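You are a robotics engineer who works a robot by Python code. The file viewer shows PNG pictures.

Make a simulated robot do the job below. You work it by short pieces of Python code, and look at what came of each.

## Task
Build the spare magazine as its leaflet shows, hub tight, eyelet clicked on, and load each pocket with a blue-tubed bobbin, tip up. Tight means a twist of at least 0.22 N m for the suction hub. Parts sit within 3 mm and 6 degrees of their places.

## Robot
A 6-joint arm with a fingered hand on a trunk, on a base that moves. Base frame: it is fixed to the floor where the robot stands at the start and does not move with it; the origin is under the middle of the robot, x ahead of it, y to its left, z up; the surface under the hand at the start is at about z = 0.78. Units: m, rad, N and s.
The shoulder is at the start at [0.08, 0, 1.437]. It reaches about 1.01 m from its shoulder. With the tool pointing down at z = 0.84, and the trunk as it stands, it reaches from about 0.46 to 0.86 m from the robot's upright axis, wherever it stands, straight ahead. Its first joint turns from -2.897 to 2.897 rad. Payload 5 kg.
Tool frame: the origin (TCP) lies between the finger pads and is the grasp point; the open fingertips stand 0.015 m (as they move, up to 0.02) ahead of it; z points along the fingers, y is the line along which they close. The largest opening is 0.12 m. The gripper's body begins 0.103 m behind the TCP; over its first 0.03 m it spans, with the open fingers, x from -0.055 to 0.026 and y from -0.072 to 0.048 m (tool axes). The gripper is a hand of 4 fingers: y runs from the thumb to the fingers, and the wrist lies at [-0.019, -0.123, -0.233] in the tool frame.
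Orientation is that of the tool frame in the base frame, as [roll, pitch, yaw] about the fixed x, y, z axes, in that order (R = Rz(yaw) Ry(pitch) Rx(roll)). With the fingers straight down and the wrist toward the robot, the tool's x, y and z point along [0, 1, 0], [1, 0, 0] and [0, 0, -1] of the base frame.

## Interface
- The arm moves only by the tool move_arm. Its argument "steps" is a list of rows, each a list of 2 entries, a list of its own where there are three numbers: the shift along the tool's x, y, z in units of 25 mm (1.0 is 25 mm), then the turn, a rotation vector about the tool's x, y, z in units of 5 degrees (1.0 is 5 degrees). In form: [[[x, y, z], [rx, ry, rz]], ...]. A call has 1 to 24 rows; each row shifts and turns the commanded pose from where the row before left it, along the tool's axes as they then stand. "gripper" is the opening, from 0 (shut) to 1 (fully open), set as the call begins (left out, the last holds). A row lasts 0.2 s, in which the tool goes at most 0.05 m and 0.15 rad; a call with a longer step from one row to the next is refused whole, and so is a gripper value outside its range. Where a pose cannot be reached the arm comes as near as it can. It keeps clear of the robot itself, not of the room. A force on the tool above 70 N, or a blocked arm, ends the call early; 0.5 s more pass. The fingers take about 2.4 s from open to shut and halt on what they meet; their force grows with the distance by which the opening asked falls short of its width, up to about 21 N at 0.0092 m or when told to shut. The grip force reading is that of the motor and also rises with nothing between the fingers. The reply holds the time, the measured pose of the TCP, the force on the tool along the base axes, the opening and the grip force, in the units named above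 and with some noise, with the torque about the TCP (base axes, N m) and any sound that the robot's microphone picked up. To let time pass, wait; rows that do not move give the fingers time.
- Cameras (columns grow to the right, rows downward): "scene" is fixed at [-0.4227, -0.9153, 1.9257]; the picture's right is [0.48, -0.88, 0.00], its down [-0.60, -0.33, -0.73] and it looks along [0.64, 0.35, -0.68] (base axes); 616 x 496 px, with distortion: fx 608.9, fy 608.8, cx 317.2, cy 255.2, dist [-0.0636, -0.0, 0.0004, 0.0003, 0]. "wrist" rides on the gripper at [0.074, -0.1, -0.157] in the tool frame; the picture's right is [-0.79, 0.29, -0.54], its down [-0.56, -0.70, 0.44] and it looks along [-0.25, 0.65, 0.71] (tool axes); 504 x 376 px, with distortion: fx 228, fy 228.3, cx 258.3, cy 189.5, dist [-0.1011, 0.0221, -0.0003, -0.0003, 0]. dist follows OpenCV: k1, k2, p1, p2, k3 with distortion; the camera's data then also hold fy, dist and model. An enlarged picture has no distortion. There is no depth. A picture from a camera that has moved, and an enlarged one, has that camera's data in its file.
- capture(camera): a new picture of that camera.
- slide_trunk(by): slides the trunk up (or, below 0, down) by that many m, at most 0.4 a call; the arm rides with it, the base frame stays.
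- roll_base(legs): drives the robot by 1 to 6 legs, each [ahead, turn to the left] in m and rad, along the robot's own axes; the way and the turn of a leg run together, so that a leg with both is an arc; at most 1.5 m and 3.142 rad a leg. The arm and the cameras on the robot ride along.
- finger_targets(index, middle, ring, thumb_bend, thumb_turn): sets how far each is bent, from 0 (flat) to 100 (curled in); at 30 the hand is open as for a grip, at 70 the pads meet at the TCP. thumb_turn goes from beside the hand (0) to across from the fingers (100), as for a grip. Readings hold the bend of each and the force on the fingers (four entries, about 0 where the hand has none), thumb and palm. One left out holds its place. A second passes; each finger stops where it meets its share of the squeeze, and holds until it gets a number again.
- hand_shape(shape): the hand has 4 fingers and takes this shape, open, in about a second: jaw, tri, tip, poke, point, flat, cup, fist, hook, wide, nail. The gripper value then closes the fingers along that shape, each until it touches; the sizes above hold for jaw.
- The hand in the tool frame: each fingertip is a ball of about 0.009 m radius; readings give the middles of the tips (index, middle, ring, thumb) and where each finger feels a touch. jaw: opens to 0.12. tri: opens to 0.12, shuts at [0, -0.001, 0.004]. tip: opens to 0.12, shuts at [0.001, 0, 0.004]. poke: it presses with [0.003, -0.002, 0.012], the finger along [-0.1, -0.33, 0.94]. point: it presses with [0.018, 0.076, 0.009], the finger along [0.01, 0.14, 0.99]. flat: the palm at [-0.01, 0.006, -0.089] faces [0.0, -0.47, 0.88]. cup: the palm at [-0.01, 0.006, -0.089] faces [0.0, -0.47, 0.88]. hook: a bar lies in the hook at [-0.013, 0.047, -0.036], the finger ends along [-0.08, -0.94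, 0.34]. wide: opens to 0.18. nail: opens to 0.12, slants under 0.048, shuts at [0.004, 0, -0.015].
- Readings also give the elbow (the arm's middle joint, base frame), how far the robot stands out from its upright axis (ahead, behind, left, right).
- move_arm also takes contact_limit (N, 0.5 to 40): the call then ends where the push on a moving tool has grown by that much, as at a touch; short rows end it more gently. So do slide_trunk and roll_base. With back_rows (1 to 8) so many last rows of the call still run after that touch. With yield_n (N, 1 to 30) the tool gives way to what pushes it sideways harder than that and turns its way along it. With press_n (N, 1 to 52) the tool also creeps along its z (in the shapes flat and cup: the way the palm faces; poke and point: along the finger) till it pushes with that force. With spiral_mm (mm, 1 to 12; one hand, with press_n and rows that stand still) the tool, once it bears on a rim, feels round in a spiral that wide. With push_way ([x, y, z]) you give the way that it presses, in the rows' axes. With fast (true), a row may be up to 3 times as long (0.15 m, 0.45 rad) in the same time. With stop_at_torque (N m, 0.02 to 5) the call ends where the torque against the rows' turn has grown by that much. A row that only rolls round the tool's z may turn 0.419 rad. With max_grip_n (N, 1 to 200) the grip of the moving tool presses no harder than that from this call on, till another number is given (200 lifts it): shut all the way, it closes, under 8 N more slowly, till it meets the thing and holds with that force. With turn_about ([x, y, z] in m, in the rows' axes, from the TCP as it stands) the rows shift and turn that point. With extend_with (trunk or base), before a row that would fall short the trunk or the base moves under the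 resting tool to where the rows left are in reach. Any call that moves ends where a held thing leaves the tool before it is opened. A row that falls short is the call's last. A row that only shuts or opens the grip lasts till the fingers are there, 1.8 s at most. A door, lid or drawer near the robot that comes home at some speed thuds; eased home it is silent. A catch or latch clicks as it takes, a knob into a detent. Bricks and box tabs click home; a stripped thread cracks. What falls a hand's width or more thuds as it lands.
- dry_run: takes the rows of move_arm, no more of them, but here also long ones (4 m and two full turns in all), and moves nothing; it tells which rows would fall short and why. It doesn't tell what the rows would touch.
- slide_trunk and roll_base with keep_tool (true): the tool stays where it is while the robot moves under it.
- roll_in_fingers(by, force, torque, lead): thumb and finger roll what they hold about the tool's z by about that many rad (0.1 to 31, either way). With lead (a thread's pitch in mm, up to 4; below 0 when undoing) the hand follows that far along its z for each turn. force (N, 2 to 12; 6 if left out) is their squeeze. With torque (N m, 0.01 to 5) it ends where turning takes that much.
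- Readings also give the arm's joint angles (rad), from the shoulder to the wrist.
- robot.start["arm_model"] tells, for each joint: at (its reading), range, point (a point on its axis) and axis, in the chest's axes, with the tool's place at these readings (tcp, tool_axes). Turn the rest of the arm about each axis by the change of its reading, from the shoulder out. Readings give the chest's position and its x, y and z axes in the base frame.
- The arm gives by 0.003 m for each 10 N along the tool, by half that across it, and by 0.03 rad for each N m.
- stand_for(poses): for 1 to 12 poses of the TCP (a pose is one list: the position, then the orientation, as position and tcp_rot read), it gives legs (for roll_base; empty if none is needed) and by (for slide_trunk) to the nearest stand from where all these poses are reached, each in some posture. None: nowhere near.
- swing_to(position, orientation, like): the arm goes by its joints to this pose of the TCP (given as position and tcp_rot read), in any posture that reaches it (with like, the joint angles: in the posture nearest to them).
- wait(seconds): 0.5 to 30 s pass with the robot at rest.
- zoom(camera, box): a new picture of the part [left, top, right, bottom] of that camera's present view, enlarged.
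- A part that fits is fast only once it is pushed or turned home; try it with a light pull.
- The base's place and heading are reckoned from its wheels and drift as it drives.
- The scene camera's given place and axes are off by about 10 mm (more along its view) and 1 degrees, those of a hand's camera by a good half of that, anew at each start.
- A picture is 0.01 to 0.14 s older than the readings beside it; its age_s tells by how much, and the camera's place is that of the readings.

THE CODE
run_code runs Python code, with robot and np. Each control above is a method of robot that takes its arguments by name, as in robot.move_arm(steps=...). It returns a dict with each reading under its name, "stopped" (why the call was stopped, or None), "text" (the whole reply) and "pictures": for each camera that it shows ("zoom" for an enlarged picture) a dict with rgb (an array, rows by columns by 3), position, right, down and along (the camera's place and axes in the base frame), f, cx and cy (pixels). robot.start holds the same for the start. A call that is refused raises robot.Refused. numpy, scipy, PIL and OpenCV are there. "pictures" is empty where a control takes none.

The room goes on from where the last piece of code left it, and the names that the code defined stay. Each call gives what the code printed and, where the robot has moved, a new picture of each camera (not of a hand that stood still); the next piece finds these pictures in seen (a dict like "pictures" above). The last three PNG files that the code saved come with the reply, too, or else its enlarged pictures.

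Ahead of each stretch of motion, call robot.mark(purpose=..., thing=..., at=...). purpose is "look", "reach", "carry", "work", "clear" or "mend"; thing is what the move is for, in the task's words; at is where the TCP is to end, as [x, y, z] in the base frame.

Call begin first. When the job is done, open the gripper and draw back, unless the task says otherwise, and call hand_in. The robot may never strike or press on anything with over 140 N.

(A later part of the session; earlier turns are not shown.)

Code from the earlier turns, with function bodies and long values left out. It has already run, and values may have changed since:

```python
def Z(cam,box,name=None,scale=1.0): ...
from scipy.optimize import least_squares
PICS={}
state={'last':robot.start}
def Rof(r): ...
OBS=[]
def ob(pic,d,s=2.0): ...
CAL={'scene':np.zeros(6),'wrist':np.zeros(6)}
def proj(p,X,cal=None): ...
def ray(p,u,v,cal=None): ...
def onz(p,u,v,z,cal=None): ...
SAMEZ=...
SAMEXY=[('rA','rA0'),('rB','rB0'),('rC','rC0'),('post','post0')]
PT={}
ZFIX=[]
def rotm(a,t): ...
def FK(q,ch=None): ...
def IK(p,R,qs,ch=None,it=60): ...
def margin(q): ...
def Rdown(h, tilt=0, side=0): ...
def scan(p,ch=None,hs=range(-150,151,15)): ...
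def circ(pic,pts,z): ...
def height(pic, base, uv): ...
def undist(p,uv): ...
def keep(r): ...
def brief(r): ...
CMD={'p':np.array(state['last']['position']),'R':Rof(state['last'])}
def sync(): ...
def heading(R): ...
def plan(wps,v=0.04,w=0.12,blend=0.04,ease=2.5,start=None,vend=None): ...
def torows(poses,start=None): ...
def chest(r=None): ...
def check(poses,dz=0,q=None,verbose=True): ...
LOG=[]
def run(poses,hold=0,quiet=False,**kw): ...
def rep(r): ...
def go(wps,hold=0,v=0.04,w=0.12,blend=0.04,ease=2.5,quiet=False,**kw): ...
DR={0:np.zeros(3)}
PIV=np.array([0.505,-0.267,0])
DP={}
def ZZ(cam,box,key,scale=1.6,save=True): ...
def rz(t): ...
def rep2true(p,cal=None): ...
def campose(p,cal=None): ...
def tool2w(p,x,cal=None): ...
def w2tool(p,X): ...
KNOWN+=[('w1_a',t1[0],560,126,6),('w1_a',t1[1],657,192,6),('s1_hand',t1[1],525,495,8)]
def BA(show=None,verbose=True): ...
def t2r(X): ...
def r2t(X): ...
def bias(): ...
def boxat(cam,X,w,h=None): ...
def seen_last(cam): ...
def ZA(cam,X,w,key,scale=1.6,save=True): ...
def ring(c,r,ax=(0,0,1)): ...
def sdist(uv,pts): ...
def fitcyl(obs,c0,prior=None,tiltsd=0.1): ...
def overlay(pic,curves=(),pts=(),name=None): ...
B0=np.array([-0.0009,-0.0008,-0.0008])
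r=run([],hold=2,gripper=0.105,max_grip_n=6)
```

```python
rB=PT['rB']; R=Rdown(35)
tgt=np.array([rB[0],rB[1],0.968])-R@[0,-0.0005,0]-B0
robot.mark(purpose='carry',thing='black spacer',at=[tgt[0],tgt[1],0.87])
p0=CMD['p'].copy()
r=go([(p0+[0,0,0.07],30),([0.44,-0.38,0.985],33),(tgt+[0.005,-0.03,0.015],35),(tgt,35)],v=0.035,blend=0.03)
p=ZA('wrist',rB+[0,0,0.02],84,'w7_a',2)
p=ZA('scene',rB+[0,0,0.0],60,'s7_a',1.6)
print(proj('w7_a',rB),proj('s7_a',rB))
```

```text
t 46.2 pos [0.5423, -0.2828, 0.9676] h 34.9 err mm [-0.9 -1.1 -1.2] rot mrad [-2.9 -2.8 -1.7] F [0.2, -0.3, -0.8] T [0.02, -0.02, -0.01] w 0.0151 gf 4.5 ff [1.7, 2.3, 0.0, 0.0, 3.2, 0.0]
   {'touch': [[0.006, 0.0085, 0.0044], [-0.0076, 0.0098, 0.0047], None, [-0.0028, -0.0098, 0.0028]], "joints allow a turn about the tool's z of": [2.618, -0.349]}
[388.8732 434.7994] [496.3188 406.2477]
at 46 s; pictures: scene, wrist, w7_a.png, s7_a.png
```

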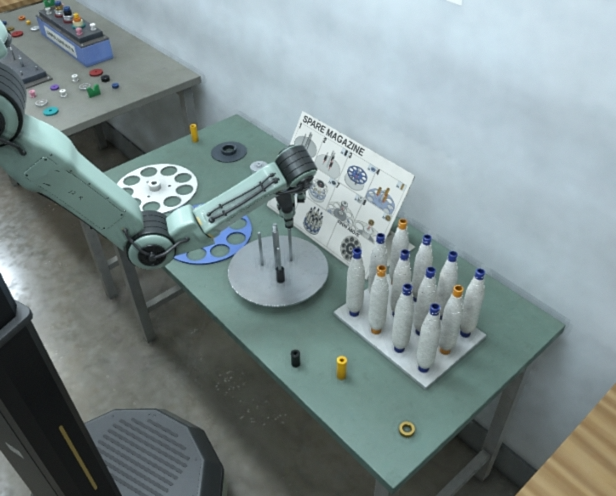

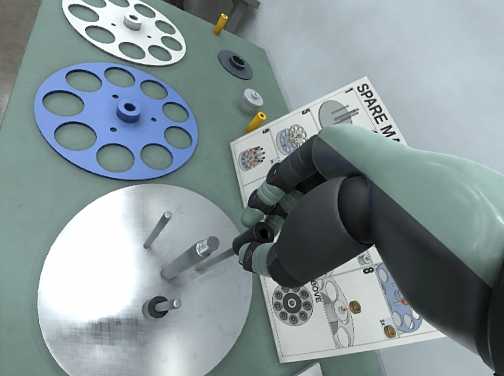

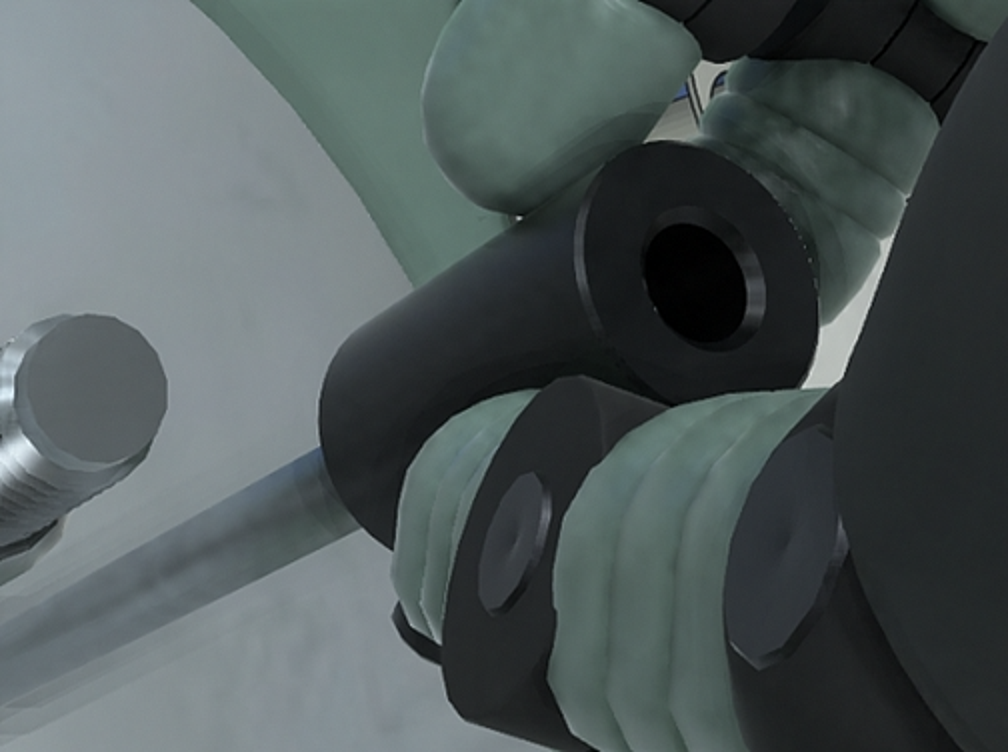

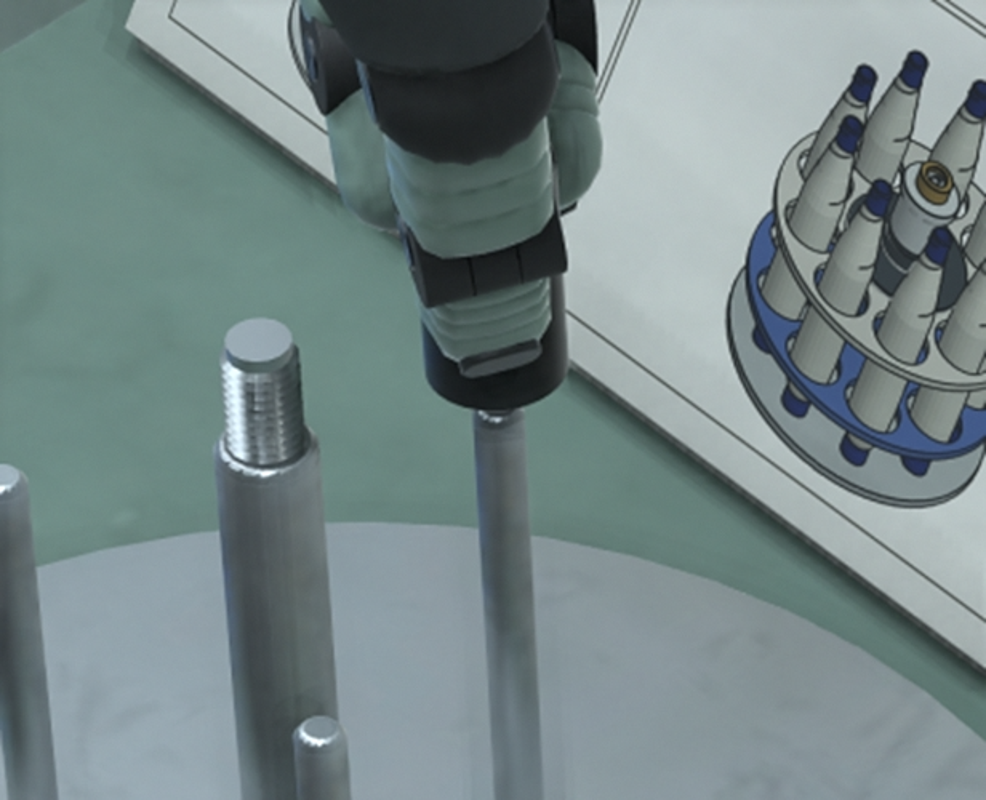

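```python
ob('w7_a',dict(post=(92,388)),4)
p=ZZ('wrist',[130,200,230,320],'w7_b',1.6)
p=ZZ('wrist',[90,80,170,140],'w7_c',1.6)
p=ZZ('wrist',[205,40,305,135],'w7_d',1.6)
for n in ['rA','rC','post']: print(n,proj('w7_b',PT[n]))
for n in ['bh1','bh2','bh3','bc']: print(n,proj('w7_c',PT[n]))
print(proj('w7_d',PT['y2']))
```

```text
rA [363.5008  61.2095]
rC [401.4186 486.9428]
post [579.7493 187.7556]
bh1 [649.5852 402.0792]
bh2 [261.6289 482.4026]
bh3 [269.1141 170.7758]
bc [415.2478 276.7373]
[445.7268 481.5693]
at 46 s; pictures: w7_b.png, w7_c.png, w7_d.png
```

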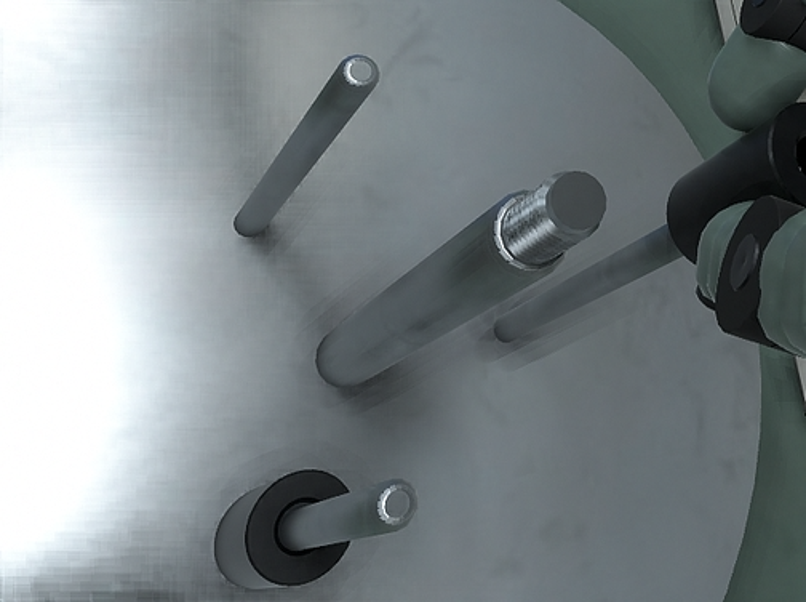

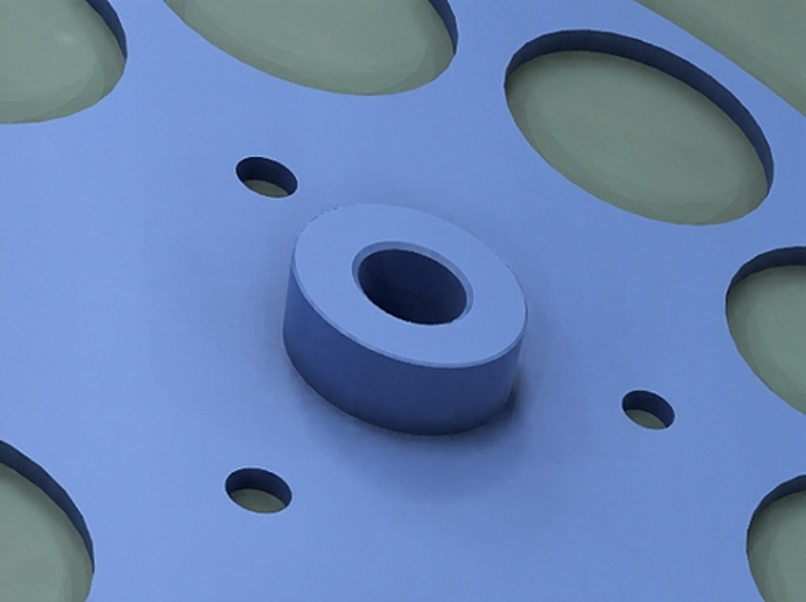

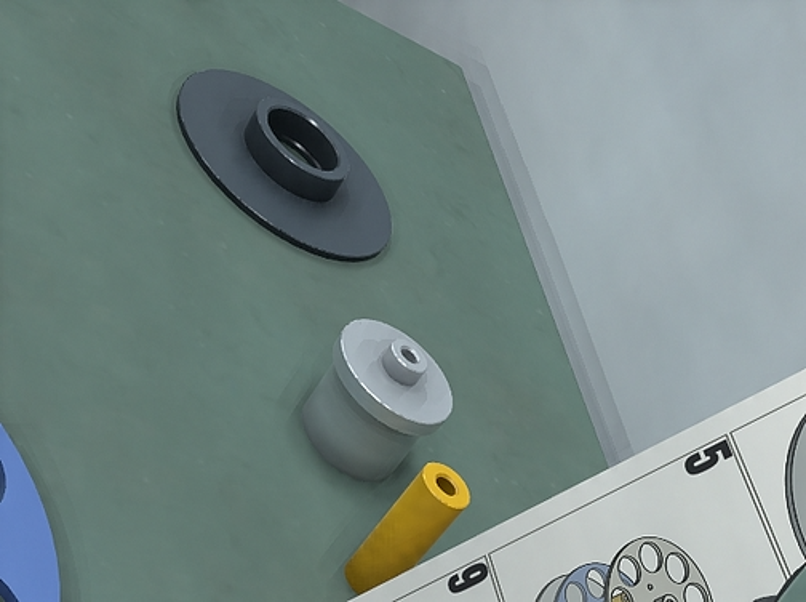

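```python
ob('w7_b',dict(rA=(360,70),rC=(396,502),post=(576,200))); ob('w7_b',dict(rA0=(249,223),rB0=(507,328)),3)
ob('w7_c',dict(bh1=(649,410),bh2=(258,490),bh3=(267,177),bc=(412,283)))
ob('w7_d',dict(y2=(446,486),hub=(409,354),cov=(303,138),L9=(490,554)))
ob('w0_hub',dict(hub=(493,227))); ob('w0_cov',dict(cov=(526,330)),3); ob('s_y3',dict(y3=(478,318)))
SAMEZ[5].append('y3')
def jac_at(r):
    c,A=chest(r); pp,RR,pts,axs=FK(np.array(r['joint angles']),np.zeros(3))
    return np.r_[A@np.cross(axs,pp-pts).T,A@axs.T]
allr={l['time_s']:l for l in LOG}; allr[0.0]=robot.start
for k,p in PICS.items():
    t=min(allr,key=lambda t:abs(t-p['stop'])); p['J']=jac_at(allr[t])
_ZZ1=ZZ
def ZZ(cam,box,key,scale=1.6,save=True):
    p=_ZZ1(cam,box,key,scale,save); p['J']=jac_at(state['last']); return p
CAL['dq']=np.zeros(6)
def rep2true(p,cal=None):
    cal=cal or CAL
    dr=cal.get('DR',DR).get(p['stand'],np.zeros(3)); dp=cal.get('DP',DP).get(p['stop'],np.zeros(6))+p['J']@cal['dq']
    R1=rotm(dp[3:]+1e-12,np.linalg.norm(dp[3:])); t1=p['tcp']-R1@p['tcp']+dp[:3]
    R2=rz(dr[2]); t2=PIV-R2@PIV+[dr[0],dr[1],0]
    return R2@R1,R2@t1+t2
def BA(show=None,verbose=True):
    names=sorted({o[1] for o in OBS}); idx={n:i for i,n in enumerate(names)}
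    stops=sorted({PICS[o[0]]['stop'] for o in OBS+KNOWN if PICS[o[0]]['cam']=='wrist'}); stands=[s for s in DR if s!=0]
    X0=[]
    for n in names:
        if n in PT: X0.append(PT[n])
        else:
            o=[o for o in OBS if o[1]==n][0]; X0.append(onz(o[0],o[2],o[3],0.83))
    n0=18; n1=n0+6*len(stops); n2=n1+3*len(stands)
    x0=np.r_[CAL['scene'],CAL['wrist'],CAL['dq'],np.ravel([DP.get(s,np.zeros(6)) for s in stops]),np.ravel([DR[s] for s in stands]),np.ravel(X0)]
    G={}
    for o in OBS: G.setdefault(o[0],[]).append(o)
    order=[o for g in G.values() for o in g]
    GG=[(pic,[idx[o[1]] for o in g],np.array([o[2:4] for o in g],float),np.array([o[4] for o in g],float)[:,None]) for pic,g in G.items()]
    def unpack(x): return {'scene':x[:6],'wrist':x[6:12],'dq':x[12:18],'DP':dict(zip(stops,x[n0:n1].reshape(-1,6))),'DR':{0:np.zeros(3),**dict(zip(stands,x[n1:n2].reshape(-1,3)))}}
    def res(x):
        cal=unpack(x); X=x[n2:].reshape(-1,3); r=[]
        for pic,ii,uv,s in GG: r.append(((proj(pic,X[ii],cal)-uv)/s).ravel())
        for pic,xt,u,v,s in KNOWN: r.append((proj(pic,tool2w(pic,xt,cal),cal)-[u,v])/s)
        for g in SAMEZ:
            g=[idx[n] for n in g if n in idx]
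            if g: z=X[g,2]; r.append((z-z.mean())/0.0003)
        for a,b in SAMEXY:
            if a in idx and b in idx: r.append((X[idx[a],:2]-X[idx[b],:2])/0.0003)
        for n,z,s in ZFIX: r.append([(X[idx[n],2]-z)/s])
        r.append(x[:6]/[.008,.008,.015,.012,.012,.012]); r.append(x[6:12]/[.004,.004,.007,.007,.007,.007]); r.append(x[12:18]/[0.0003,.003,.003,.003,.003,.003])
        r.append((x[n0:n1].reshape(-1,6)/[.0005,.0005,.0005,.0015,.0015,.0015]).ravel()); r.append(x[n1:n2]/0.03)
        return np.concatenate(r)
    s=least_squares(res,x0,x_scale=0.01,max_nfev=5)
    cal=unpack(s.x)
    for k in ('scene','wrist','dq'): CAL[k]=cal[k]
    DP.update(cal['DP']); DR.update(cal['DR'])
    cov=np.linalg.inv(s.jac.T@s.jac); sd=np.sqrt(np.diag(cov))
    for n in names: PT[n]=s.x[n2:].reshape(-1,3)[idx[n]]
    if verbose:
        print('cost %.1f'%s.cost,'n',len(s.fun)); print(CAL); print('DR',DR,sd[n1:n2])
        for n in (show or names): print(n,PT[n],sd[n2:].reshape(-1,3)[idx[n]])
        rr=s.fun[:2*(len(OBS)+len(KNOWN))].reshape(-1,2)
        for o,r_ in zip(order+KNOWN,rr):
            if np.abs(r_).max()>1.5: print('res',o[0],o[1],r_)
BA(['rA','rB','rC','post','k3','y1','y2','y3','bc','hub','cov'])
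print({k:np.round(v*1e3,1) for k,v in DP.items()})
rB=PT['rB']
c,ax=fitcyl([('s7_a',0.0375,0.011,[(426,368),(497,410),(568,362),(448,398),(548,397)]),
 ('w7_a',0.0005,0.011,[(665,140),(819,315),(765,180),(573,250),(598,172),(600,350)]),('w7_a',0,0,[(703,278)]),('w7_a',0.0375,0.011,[(318,420),(345,343),(345,505),(390,548)])],tool2w('w7_a',[0,0.001,-0.005]))
print('in tool',w2tool('w7_a',c),w2tool('w7_a',c-ax*0.038),'bottom - rod',c-ax*0.038-rB,'top-rod',c-rB)
cv=[ring(c,0.011,ax),ring(c-ax*0.038,0.011,ax)]+[ring(rB-[0,0,d],0.0035) for d in (0.002,0.03,0.06)]
overlay('w7_a',cv); overlay('s7_a',cv,[PT['rC'],PT['post']])
```

```text
cost 22.8 n 297
{'scene': array([-0.006 ,  0.0021, -0.0029, -0.0063, -0.0067,  0.0063]), 'wrist': array([ 0.0006,  0.001 , -0.0037, -0.0017,  0.0054, -0.0005]), 'dq': array([-0.    ,  0.0011,  0.    , -0.    , -0.0003, -0.0001])}
DR {0: array([0., 0., 0.])} []
rA [ 0.4925 -0.2264  0.9268] [0.0009 0.0009 0.0011]
rB [ 0.5424 -0.284   0.9266] [0.001  0.001  0.0012]
rC [ 0.4675 -0.2981  0.9268] [0.0009 0.0009 0.0011]
post [ 0.5006 -0.2696  0.965 ] [0.0009 0.0009 0.0012]
k3 [ 0.2835 -0.4493  0.8185] [0.0008 0.0011 0.0011]
y1 [ 0.304  -0.5569  0.838 ] [0.0009 0.0012 0.0013]
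y2 [ 0.8202 -0.0536  0.838 ] [0.0018 0.0016 0.0013]
y3 [0.9296 0.3319 0.838 ] [0.0028 0.0026 0.0013]
bc [0.5547 0.0072 0.8055] [0.0015 0.0013 0.0016]
hub [0.8551 0.0187 0.831 ] [0.0037 0.0023 0.003 ]
cov [0.9235 0.1868 0.7972] [0.0049 0.0038 0.0037]
res s_hand [ 0.     -0.0693  0.0016] [ 0.6138 -1.6098]
res w1_a [0.0112 0.0342 0.005 ] [-1.7814  0.3021]
{0.0: array([-0.5, -0.5,  0.1, -0.2, -0.3, -0.8]), 5.2: array([ 0.3,  0.6, -0.4,  0.2, -0.5, -0.7]), 8.9: array([ 0.2, -0.7,  0.1,  0. ,  0.2,  0.7]), 12.3: array([-0.3, -0.1,  0.1, -0. ,  0.1, -0.2]), 18.0: array([-0.4,  0. , -0.2, -0.4,  0.1,  0. ]), 28.6: array([ 0. ,  0.3,  0.2, -0. , -0.1, -0. ]), 46.2: array([0.6, 0.4, 0.1, 0.2, 0.2, 0.7])}
top [ 0.5441 -0.2831  0.9732] tilt deg [3.0053 1.9065] rms px 3.2
in tool [-0.0009  0.0005 -0.0049] [-0.0006 -0.0019  0.033 ] bottom - rod [-0.0003 -0.0005  0.0086] top-rod [0.0017 0.0008 0.0465]
at 46 s; pictures: w7_a_o.png, s7_a_o.png
```

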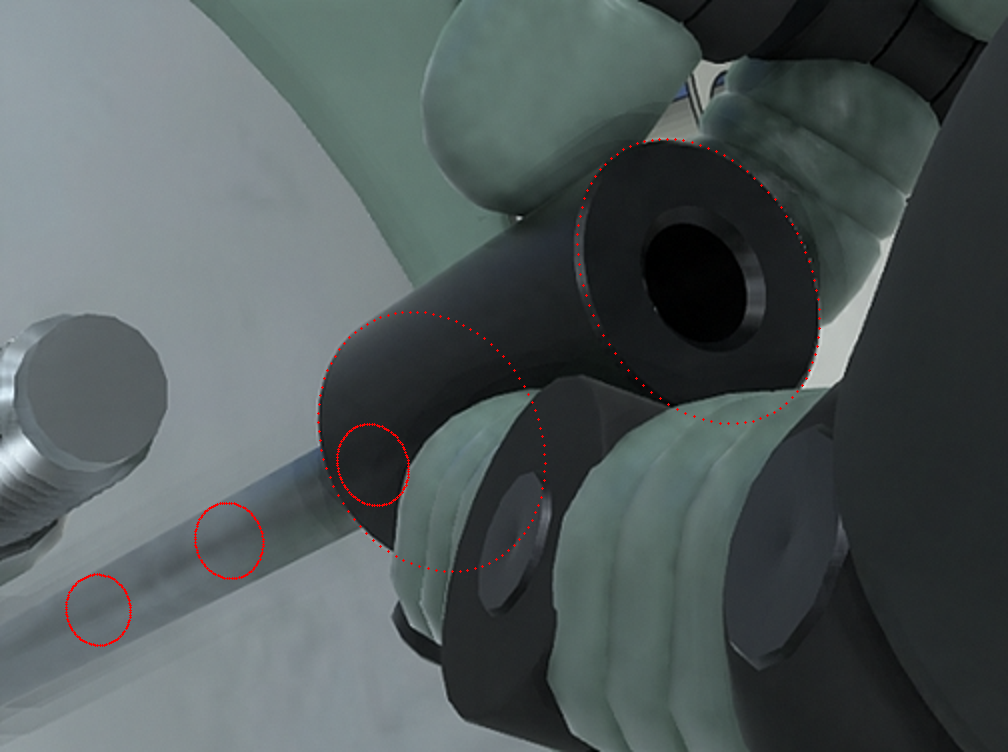

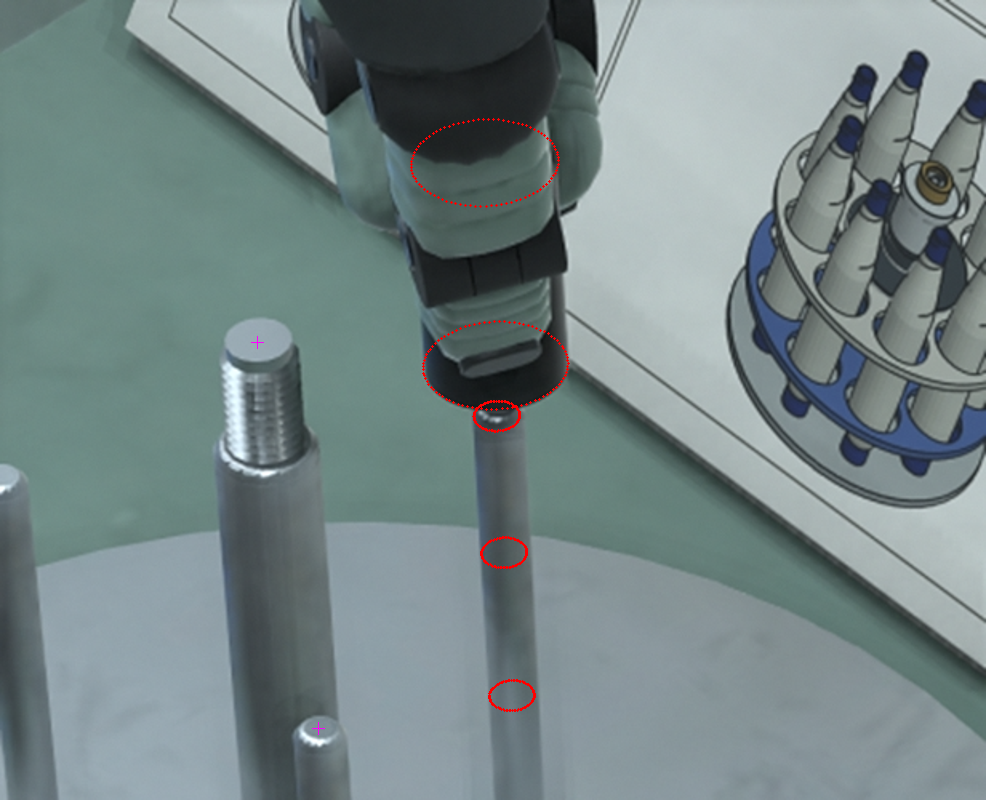

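```python
p0=CMD['p'].copy()
a=p0+[0.0002,0.0004,-0.005]; b=a+[0,0,-0.015]; d=p0+[-0.0013,-0.0006,-0.045]; e=d.copy(); e[2]=0.874
r=go([(a,None),(b,None),(d,None),(e,None)],v=0.008,blend=0.003,ease=1,contact_limit=3)
p=ZA('wrist',r['position'],130,'w8_a',1.4)
```

```text
t 50.6 pos [0.5409, -0.2829, 0.8727] h 34.9 err mm [-1.  -0.6 -1.3] rot mrad [-1.3 -1.6 -1.7] F [0.4, 0.2, 0.4] T [0.03, -0.02, 0.02] w 0.015 gf 4.4 ff [1.7, 2.2, 0.0, 0.0, 3.2, 0.1]
   {'touch': [[0.0059, 0.0086, 0.0053], [-0.0074, 0.0101, 0.0049], None, [-0.002, -0.0101, 0.0018]], "joints allow a turn about the tool's z of": [2.967, -1.745]}
at 51 s; pictures: scene, wrist, w8_a.png
```

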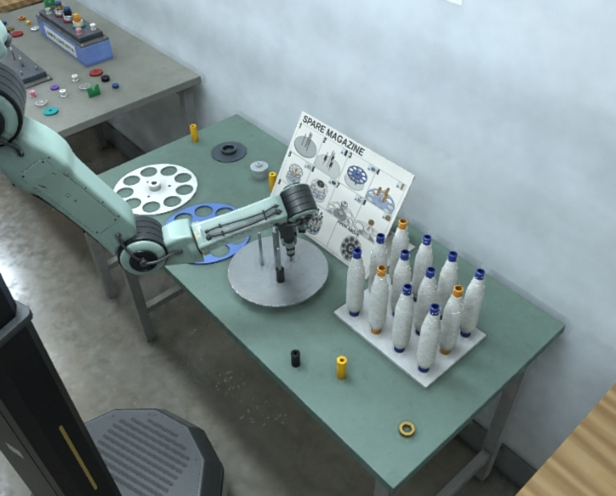

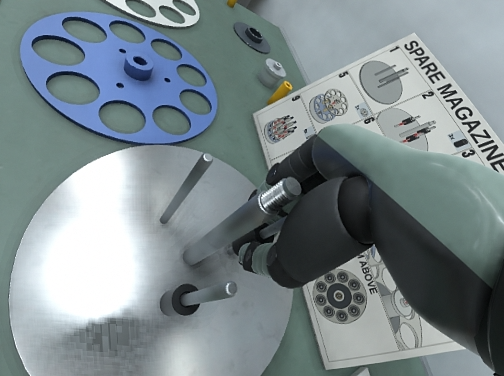

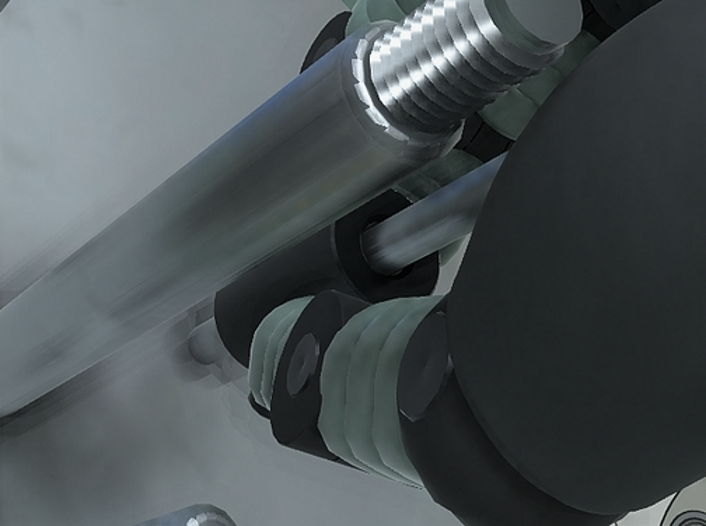

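```python
def release(g=0.33):
    return run([],hold=1,gripper=g,quiet=True)
k3=PT['k3']; R=Rdown(50)
tgt=np.array([k3[0],k3[1],0.813])-R@[0,0.0005,0]-np.array([-0.0009,0.0003,-0.0006])
robot.mark(purpose='clear',thing='black spacer',at=[CMD['p'][0],CMD['p'][1],0.98])
r=release()
robot.mark(purpose='reach',thing='black spacer',at=list(tgt))
p0=CMD['p'].copy()
r=go([([p0[0],p0[1],1.0],35),([0.46,-0.35,1.0],30),(tgt+[0.02,0.02,0.09],48),(tgt+[0,0,0.05],50),(tgt,50)],v=0.035,blend=0.025)
p=ZZ('wrist',[215,195,305,275],'w9_a',1.6)
print(proj('w9_a',k3),w2tool('w9_a',k3))
```

```text
rows 18 margin -0.08 err 0.0000 dq 0.13 elbow low [ 0.2108 -0.1301  1.0714] q end [ 1.3236  0.5206  0.      0.9997  0.5392 -1.8879 -2.1216]
Traceback (most recent call last):
  File "code37", line 10, in <module>
    r=go([([p0[0],p0[1],1.0],35),([0.46,-0.35,1.0],30),(tgt+[0.02,0.02,0.09],48),(tgt+[0,0,0.05],50),(tgt,50)],v=0.035,blend=0.025)
  File "code14", line 71, in go
    check(poses); raise RuntimeError('path not reachable')
                  ^^^^^^^^^^^^^^^^^^^^^^^^^^^^^^^^^^^^^^^^
RuntimeError: path not reachable
at 52 s; pictures: scene, wrist
```

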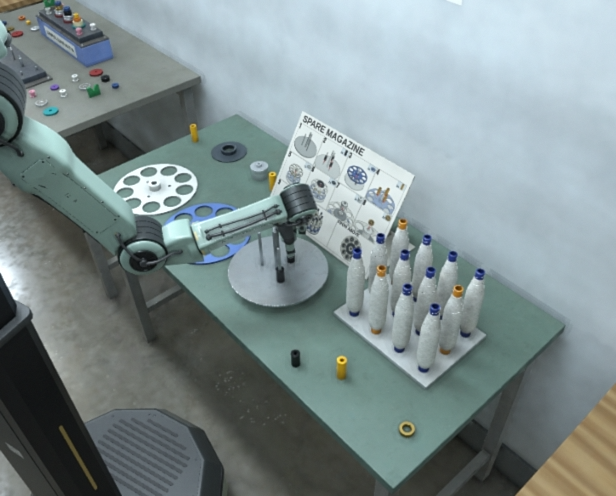

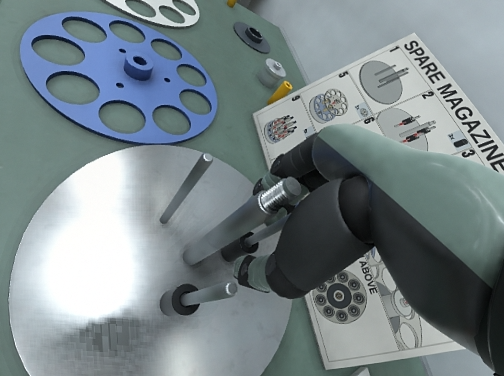

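```python
p0=CMD['p'].copy(); rA=PT['rA']
for dz in (0.06,0.08):
    st=(p0+[0,0,dz],CMD['R'])
    P1=plan([([p0[0],p0[1],1.0],35),([0.46,-0.35,1.0],30),(tgt+[0.02,0.02,0.09],40),(tgt+[0,0,0.05],42),(tgt,42)],v=0.035,blend=0.025,start=st)
    m,e,q=check(P1,dz)
    P2=plan([(tgt+[0,0,0.07],42),([0.44,-0.24,0.975],48),([rA[0],rA[1],0.968],55),([rA[0],rA[1],0.88],55)],start=P1[-1]); check(P2,dz,q)
```

```text
rows 16 margin 0.09 err 0.0000 dq 0.16 elbow low [ 0.1638 -0.1623  1.1304] q end [ 1.3439  0.5312  0.      0.7999  0.5571 -1.6649 -2.1191]
rows 15 margin 0.02 err 0.0000 dq 0.16 elbow low [ 0.1609 -0.0982  1.1077] q end [ 0.7558  0.2815  0.      1.3938  0.6489 -1.7416 -1.6235]
rows 16 margin 0.14 err 0.0000 dq 0.17 elbow low [ 0.1683 -0.156   1.1487] q end [ 1.3439  0.569   0.      0.669   0.5544 -1.5858 -2.1682]
rows 15 margin 0.07 err 0.0000 dq 0.18 elbow low [ 0.1578 -0.0944  1.1262] q end [ 0.7558  0.2836  0.      1.3323  0.6436 -1.6941 -1.6597]
at 52 s; pictures: none, as the robot has not moved
```

```python
def trunk(by,**kw):
    z0=state['last']['chest position'][2]
    r=keep(robot.slide_trunk(by=by,**kw)); LOG.append({k:v for k,v in r.items() if k!='pictures'})
    if not kw.get('keep_tool'): CMD['p']=CMD['p']+[0,0,r['chest position'][2]-z0]
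    if r['stopped']: print('STOPPED',r['stopped']); sync()
    rep(r); return r
robot.mark(purpose='clear',thing='black spacer',at=[CMD['p'][0],CMD['p'][1],0.944])
r=trunk(0.07)
R=Rdown(42)
tgt=np.array([k3[0],k3[1],0.813])-R@[0,0.0005,0]-np.array([-0.0009,0.0003,-0.0006])
robot.mark(purpose='reach',thing='black spacer',at=list(tgt))
p0=CMD['p'].copy()
r=go([([p0[0],p0[1],1.0],35),([0.46,-0.35,1.0],30),(tgt+[0.02,0.02,0.09],40),(tgt+[0,0,0.05],42),(tgt,42)],v=0.035,blend=0.025)
p=ZZ('wrist',[215,195,305,275],'w9_a',1.6)
print(proj('w9_a',k3),w2tool('w9_a',k3))
```

```text
t 53.5 pos [0.5414, -0.2828, 0.9426] h 34.9 err mm [-0.5 -0.5 -0.2] rot mrad [-1.3 -1.6 -1.7] F [0.0, -0.1, 0.0] T [0.0, 0.01, 0.01] w 0.0389 gf 0.1 ff [0.0, 0.0, 0.1, 0.0, 0.0, 0.0]
t 57.0 pos [0.2826, -0.4505, 0.8133] h 42.0 err mm [-1.4 -0.6 -0.3] rot mrad [4.8 2.2 0.2] F [-0.1, -1.0, 0.3] T [0.02, -0.01, 0.0] w 0.0389 gf 0.0 ff [0.0, 0.0, 0.0, 0.0, 0.0, 0.1]
   {"joints allow a turn about the tool's z of": [4.363, -0.349]}
[409.8026 274.8987] [ 0.0009  0.0018 -0.0046]
at 57 s; pictures: scene, wrist, w9_a.png
```

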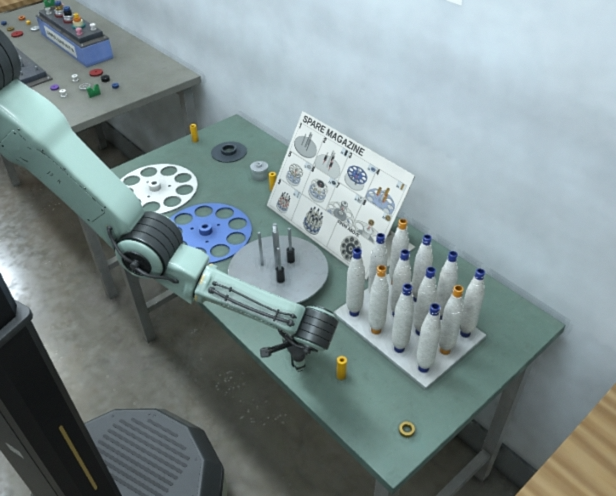

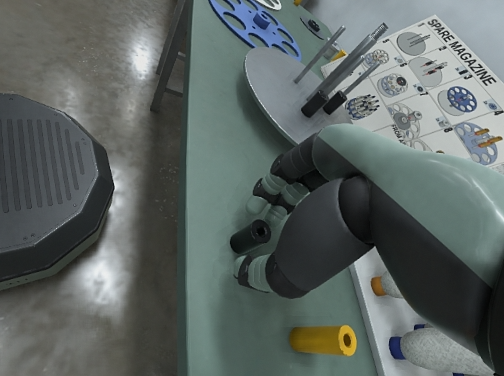

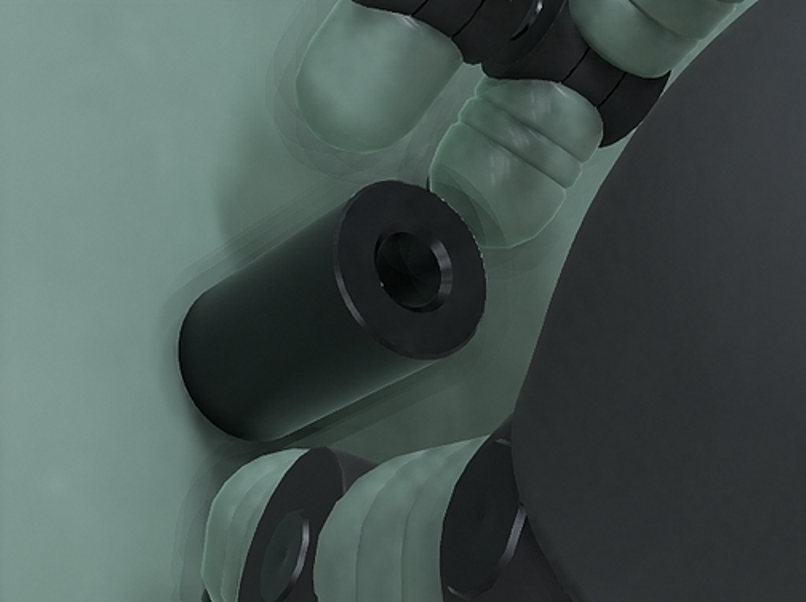

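```python
ob('w9_a',dict(k3=(414,270)),3)
r=run([],hold=1,gripper=0.15)
r=run([],hold=2,gripper=0.105,max_grip_n=6)
assert r['finger forces'][4]>1.5
rA=PT['rA']; R=Rdown(55)
tgt=np.array([rA[0],rA[1],0.968])-R@[-0.0005,-0.0018,0]-np.array([0,-0.0005,-0.0005])
robot.mark(purpose='carry',thing='black spacer',at=[tgt[0],tgt[1],0.888])
p0=CMD['p'].copy()
r=go([(p0+[0,0,0.07],42),([0.42,-0.25,0.975],48),(tgt+[-0.025,0.012,0.008],54),(tgt,55)],v=0.035,blend=0.03)
p=ZA('wrist',rA+[0,0,0.02],84,'w10_a',2)
p=ZA('scene',rA+[0,0,0.0],60,'s10_a',1.6)
print(proj('w10_a',rA),proj('s10_a',rA))
```

```text
t 58.3 pos [0.2826, -0.4504, 0.8134] h 41.8 err mm [-1.4 -0.5 -0.2] rot mrad [-0.4  0.4 -2.8] F [0.2, -0.7, 0.2] T [-0.03, -0.04, 0.0] w 0.0195 gf 4.3 ff [1.5, 0.9, 0.0, 0.0, 2.5, 0.0]
   {'mean force': [0.04, -0.05, 0.05], 'touch': [[0.0075, 0.0103, 0.0045], [-0.0069, 0.0098, 0.0043], None, [0.0015, -0.0085, 0.0025]], "joints allow a turn about the tool's z of": [4.363, -0.349]}
t 59.1 pos [0.2827, -0.4504, 0.8134] h 41.8 err mm [-1.3 -0.5 -0.2] rot mrad [-0.4  0.4 -2.8] F [-0.2, 1.2, -0.3] T [0.01, 0.0, -0.04] w 0.0177 gf 6.5 ff [2.6, 1.9, 0.0, 0.0, 4.2, 0.1]
   {'mean force': [0.04, 0.37, -0.16], 'touch': [[0.0075, 0.0105, 0.0044], [-0.0064, 0.0101, 0.0037], None, [0.0004, -0.0081, 0.0022]], "joints allow a turn about the tool's z of": [4.363, -0.349]}
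t 62.6 pos [0.4934, -0.2235, 0.9698] h 55.0 err mm [0.3 0.6 1.3] rot mrad [-1.2  4.5  0.3] F [-0.1, -0.2, -0.4] T [0.02, 0.0, -0.03] w 0.0152 gf 5.8 ff [2.5, 2.1, 0.1, 0.0, 4.3, 0.0]
   {'touch': [[0.007, 0.0097, 0.005], [-0.0074, 0.0093, 0.0038], None, [0.0011, -0.0089, 0.0024]], "joints allow a turn about the tool's z of": [2.967, -0.175]}
[384.3062 432.4733] [494.3759 395.5053]
at 63 s; pictures: scene, wrist, w10_a.png, s10_a.png
```

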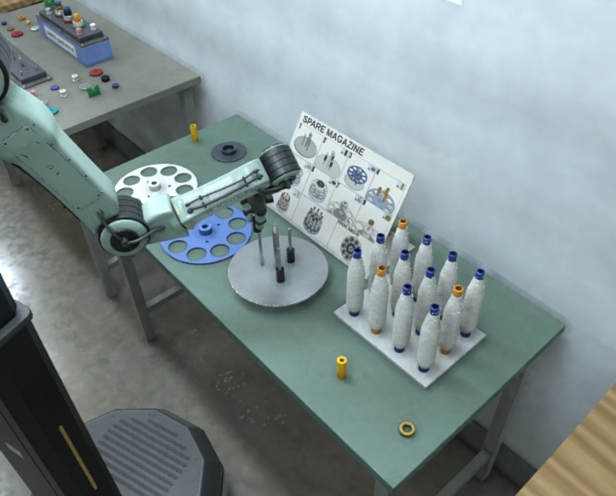

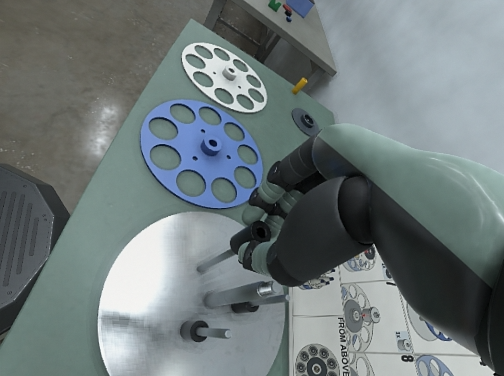

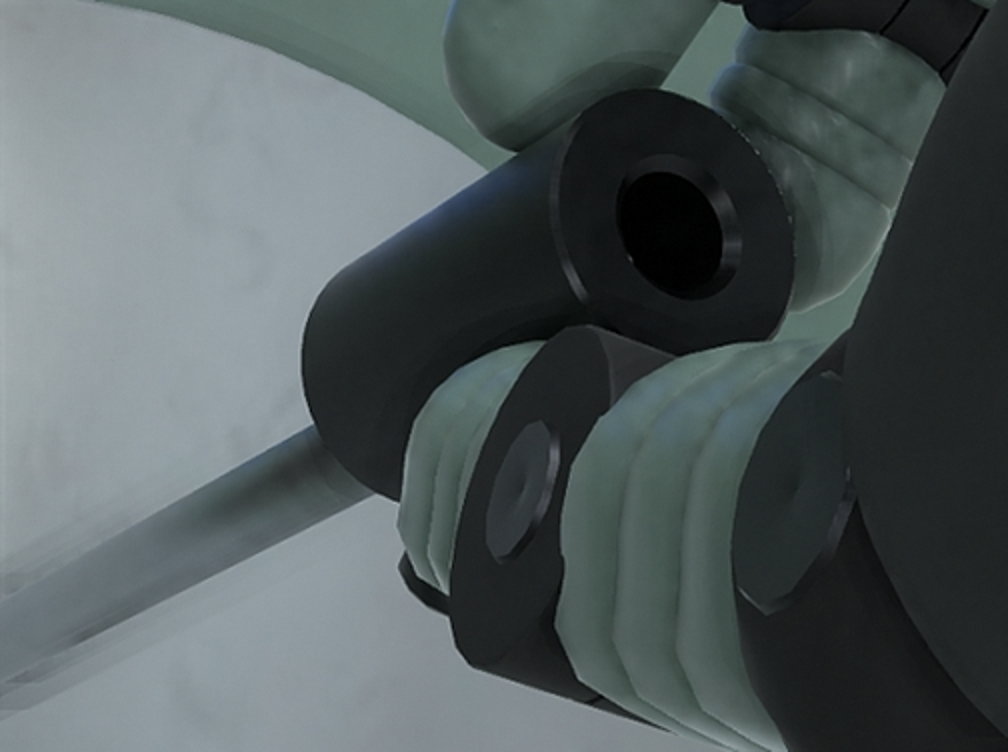

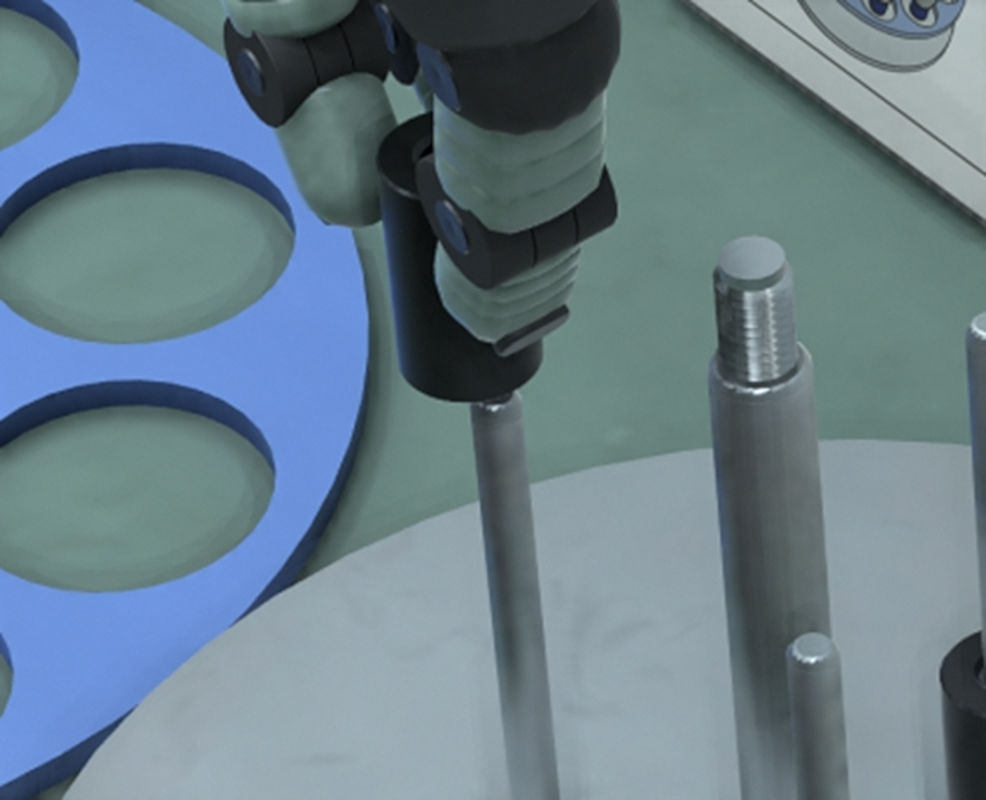

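```python
p=ZZ('wrist',[190,270,300,350],'w10_b',1.4)
for n in ['rC','post','rB']: print(n,proj('w10_b',PT[n]))
c,ax=fitcyl([('s10_a',0.0375,0.011,[(399,362),(470,402),(542,352),(420,390),(522,388)]),('s10_a',0.0005,0.011,[(377,160),(400,124),(425,114)]),
 ('w10_a',0.0005,0.011,[(645,88),(795,265),(745,130),(548,200),(575,120),(578,303)]),('w10_a',0,0,[(679,226)]),('w10_a',0.0375,0.011,[(302,365),(330,283),(328,450),(375,491)])],tool2w('w10_a',[0,0.001,-0.005]))
print('in tool',w2tool('w10_a',c),w2tool('w10_a',c-ax*0.038),'bottom - rod',c-ax*0.038-rA,'top-rod',c-rA)
cv=[ring(c,0.011,ax),ring(c-ax*0.038,0.011,ax)]+[ring(rA-[0,0,d],0.0035) for d in (0.002,0.03,0.06)]
overlay('w10_a',cv); overlay('s10_a',cv,[PT['rC'],PT['post']])
```

```text
rC [247.1979 408.6341]
post [544.1691 104.3591]
rB [615.6263 172.6156]
top [ 0.4926 -0.2229  0.9732] tilt deg [1.9449 1.5038] rms px 3.0
in tool [ 0.0015  0.0001 -0.0029] [ 0.0019 -0.0013  0.0351] bottom - rod [-0.0011  0.0025  0.0085] top-rod [0.0002 0.0035 0.0464]
at 63 s; pictures: w10_b.png, w10_a_o.png, s10_a_o.png
```

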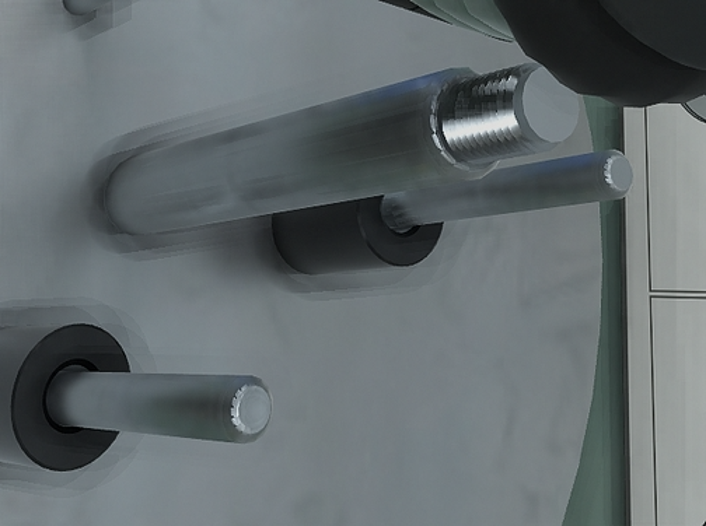

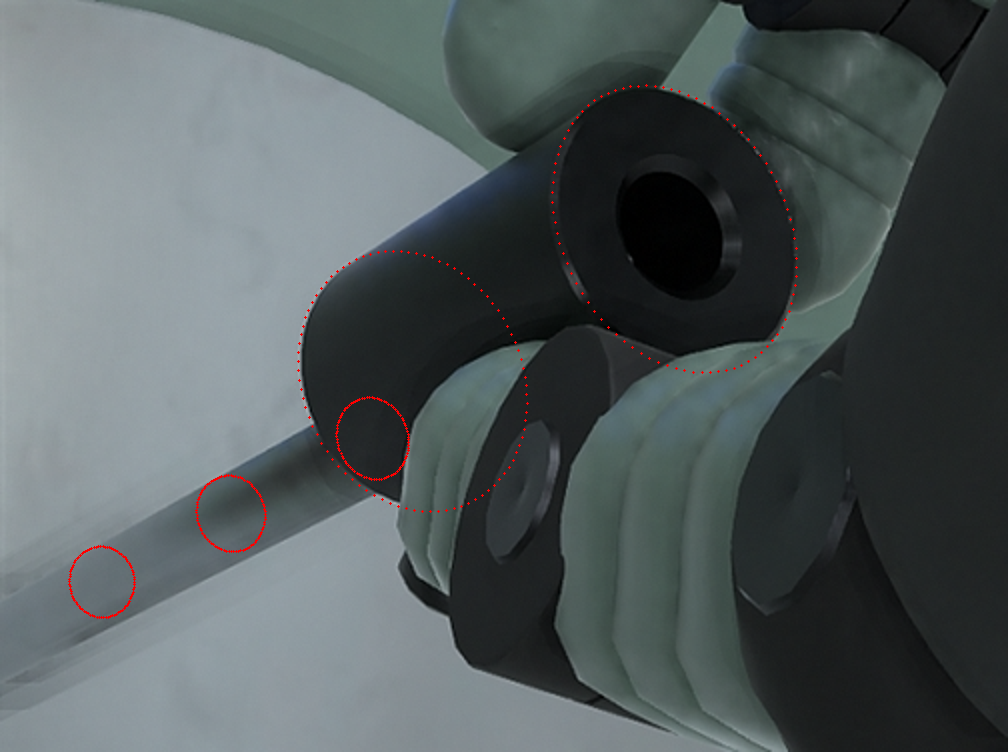

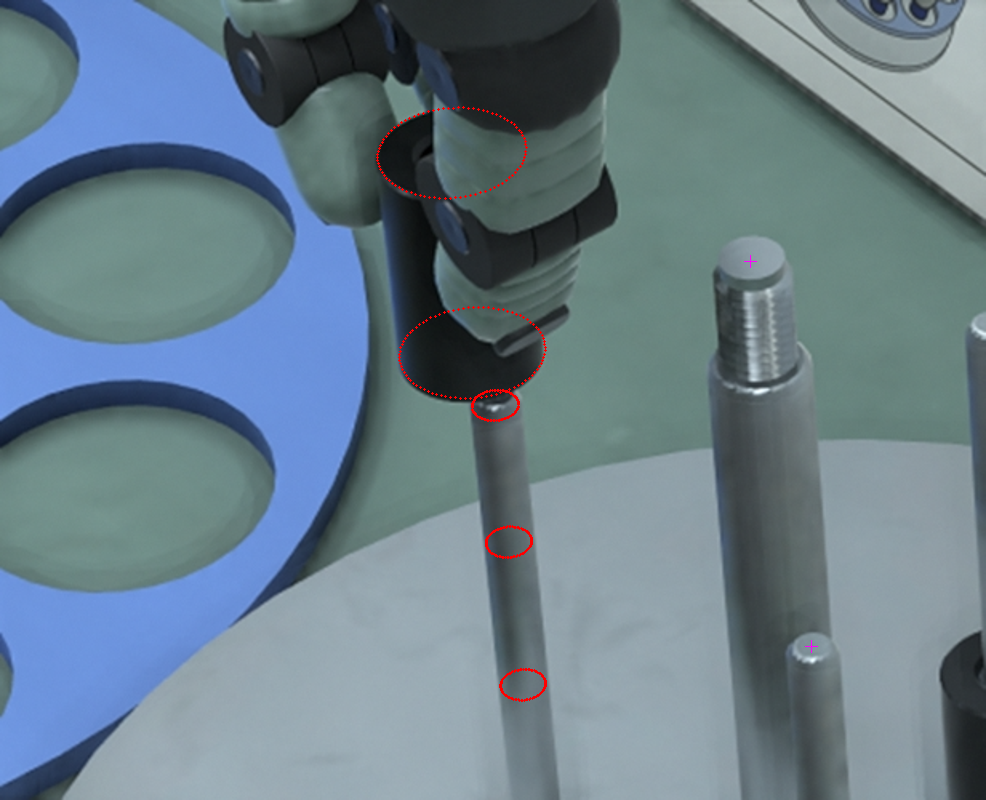

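```python
ob('w10_b',dict(rC=(253,409),post=(551,103),rB=(620,173)),2.5)
BA(['rA','rB','rC','post'])
rA=PT['rA']
c,ax=fitcyl([('s10_a',0.0375,0.011,[(399,362),(470,402),(542,352),(420,390),(522,388)]),('s10_a',0.0005,0.011,[(377,160),(400,124),(425,114)]),
 ('w10_a',0.0005,0.011,[(645,88),(795,265),(745,130),(548,200),(575,120),(578,303)]),('w10_a',0,0,[(679,226)]),('w10_a',0.0375,0.011,[(302,365),(330,283),(328,450),(375,491)])],tool2w('w10_a',[0,0.001,-0.005]))
eb=c-ax*0.038-rA; et=c-rA
print('in tool',w2tool('w10_a',c),w2tool('w10_a',c-ax*0.038),'bottom - rod',eb,'top-rod',et)
assert np.linalg.norm(eb[:2]-[-0.0011,0.0025])<0.0015
p0=CMD['p'].copy()
a=p0+[-eb[0],-eb[1],-0.004]; b=a+[0,0,-0.016]; d=p0+[-(0.8*et[0]+0.2*eb[0]),-(0.8*et[1]+0.2*eb[1]),-0.045]; e=d.copy(); e[2]=0.887
r=go([(a,None),(b,None),(d,None),(e,None)],v=0.008,blend=0.003,ease=1,contact_limit=3)
p=ZA('scene',r['position'],70,'s11_a',1.2)
```

```text
cost 24.1 n 317
{'scene': array([-0.007 ,  0.0023, -0.0023, -0.0062, -0.006 ,  0.007 ]), 'wrist': array([ 0.0004,  0.0009, -0.0036, -0.0021,  0.0059,  0.0001]), 'dq': array([-0.    ,  0.0008, -0.    , -0.0001,  0.0002,  0.0001])}
DR {0: array([0., 0., 0.])} []
rA [ 0.4927 -0.2264  0.9268] [0.0009 0.0008 0.0011]
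rB [ 0.5425 -0.284   0.9266] [0.001  0.0009 0.0011]
rC [ 0.4677 -0.298   0.9267] [0.0008 0.0009 0.0011]
post [ 0.5007 -0.2695  0.965 ] [0.0009 0.0008 0.0011]
res s_hand [ 0.     -0.0693  0.0016] [ 0.6523 -1.5771]
res w1_a [0.0112 0.0342 0.005 ] [-1.7272  0.3297]
top [ 0.4918 -0.2229  0.9734] tilt deg [1.5746 1.5728] rms px 2.5
in tool [ 0.0018 -0.0003 -0.0035] [ 0.002  -0.0016  0.0345] bottom - rod [-0.0019  0.0024  0.0086] top-rod [-0.0008  0.0034  0.0466]
t 66.3 pos [0.493, -0.2274, 0.8891] h 54.9 err mm [-1.1 -0.1  2.1] rot mrad [ 1.8  3.6 -1.7] F [-0.2, -0.3, 0.0] T [-0.03, -0.01, 0.02] w 0.0152 gf 6.1 ff [2.8, 2.2, 0.0, 0.1, 4.2, 0.1]
   {'touch': [[0.0081, 0.0104, 0.0048], [-0.0076, 0.0091, 0.0037], None, [0.0009, -0.0097, 0.0032]], "joints allow a turn about the tool's z of": [3.491, -0.698]}
at 66 s; pictures: scene, wrist, s11_a.png
```

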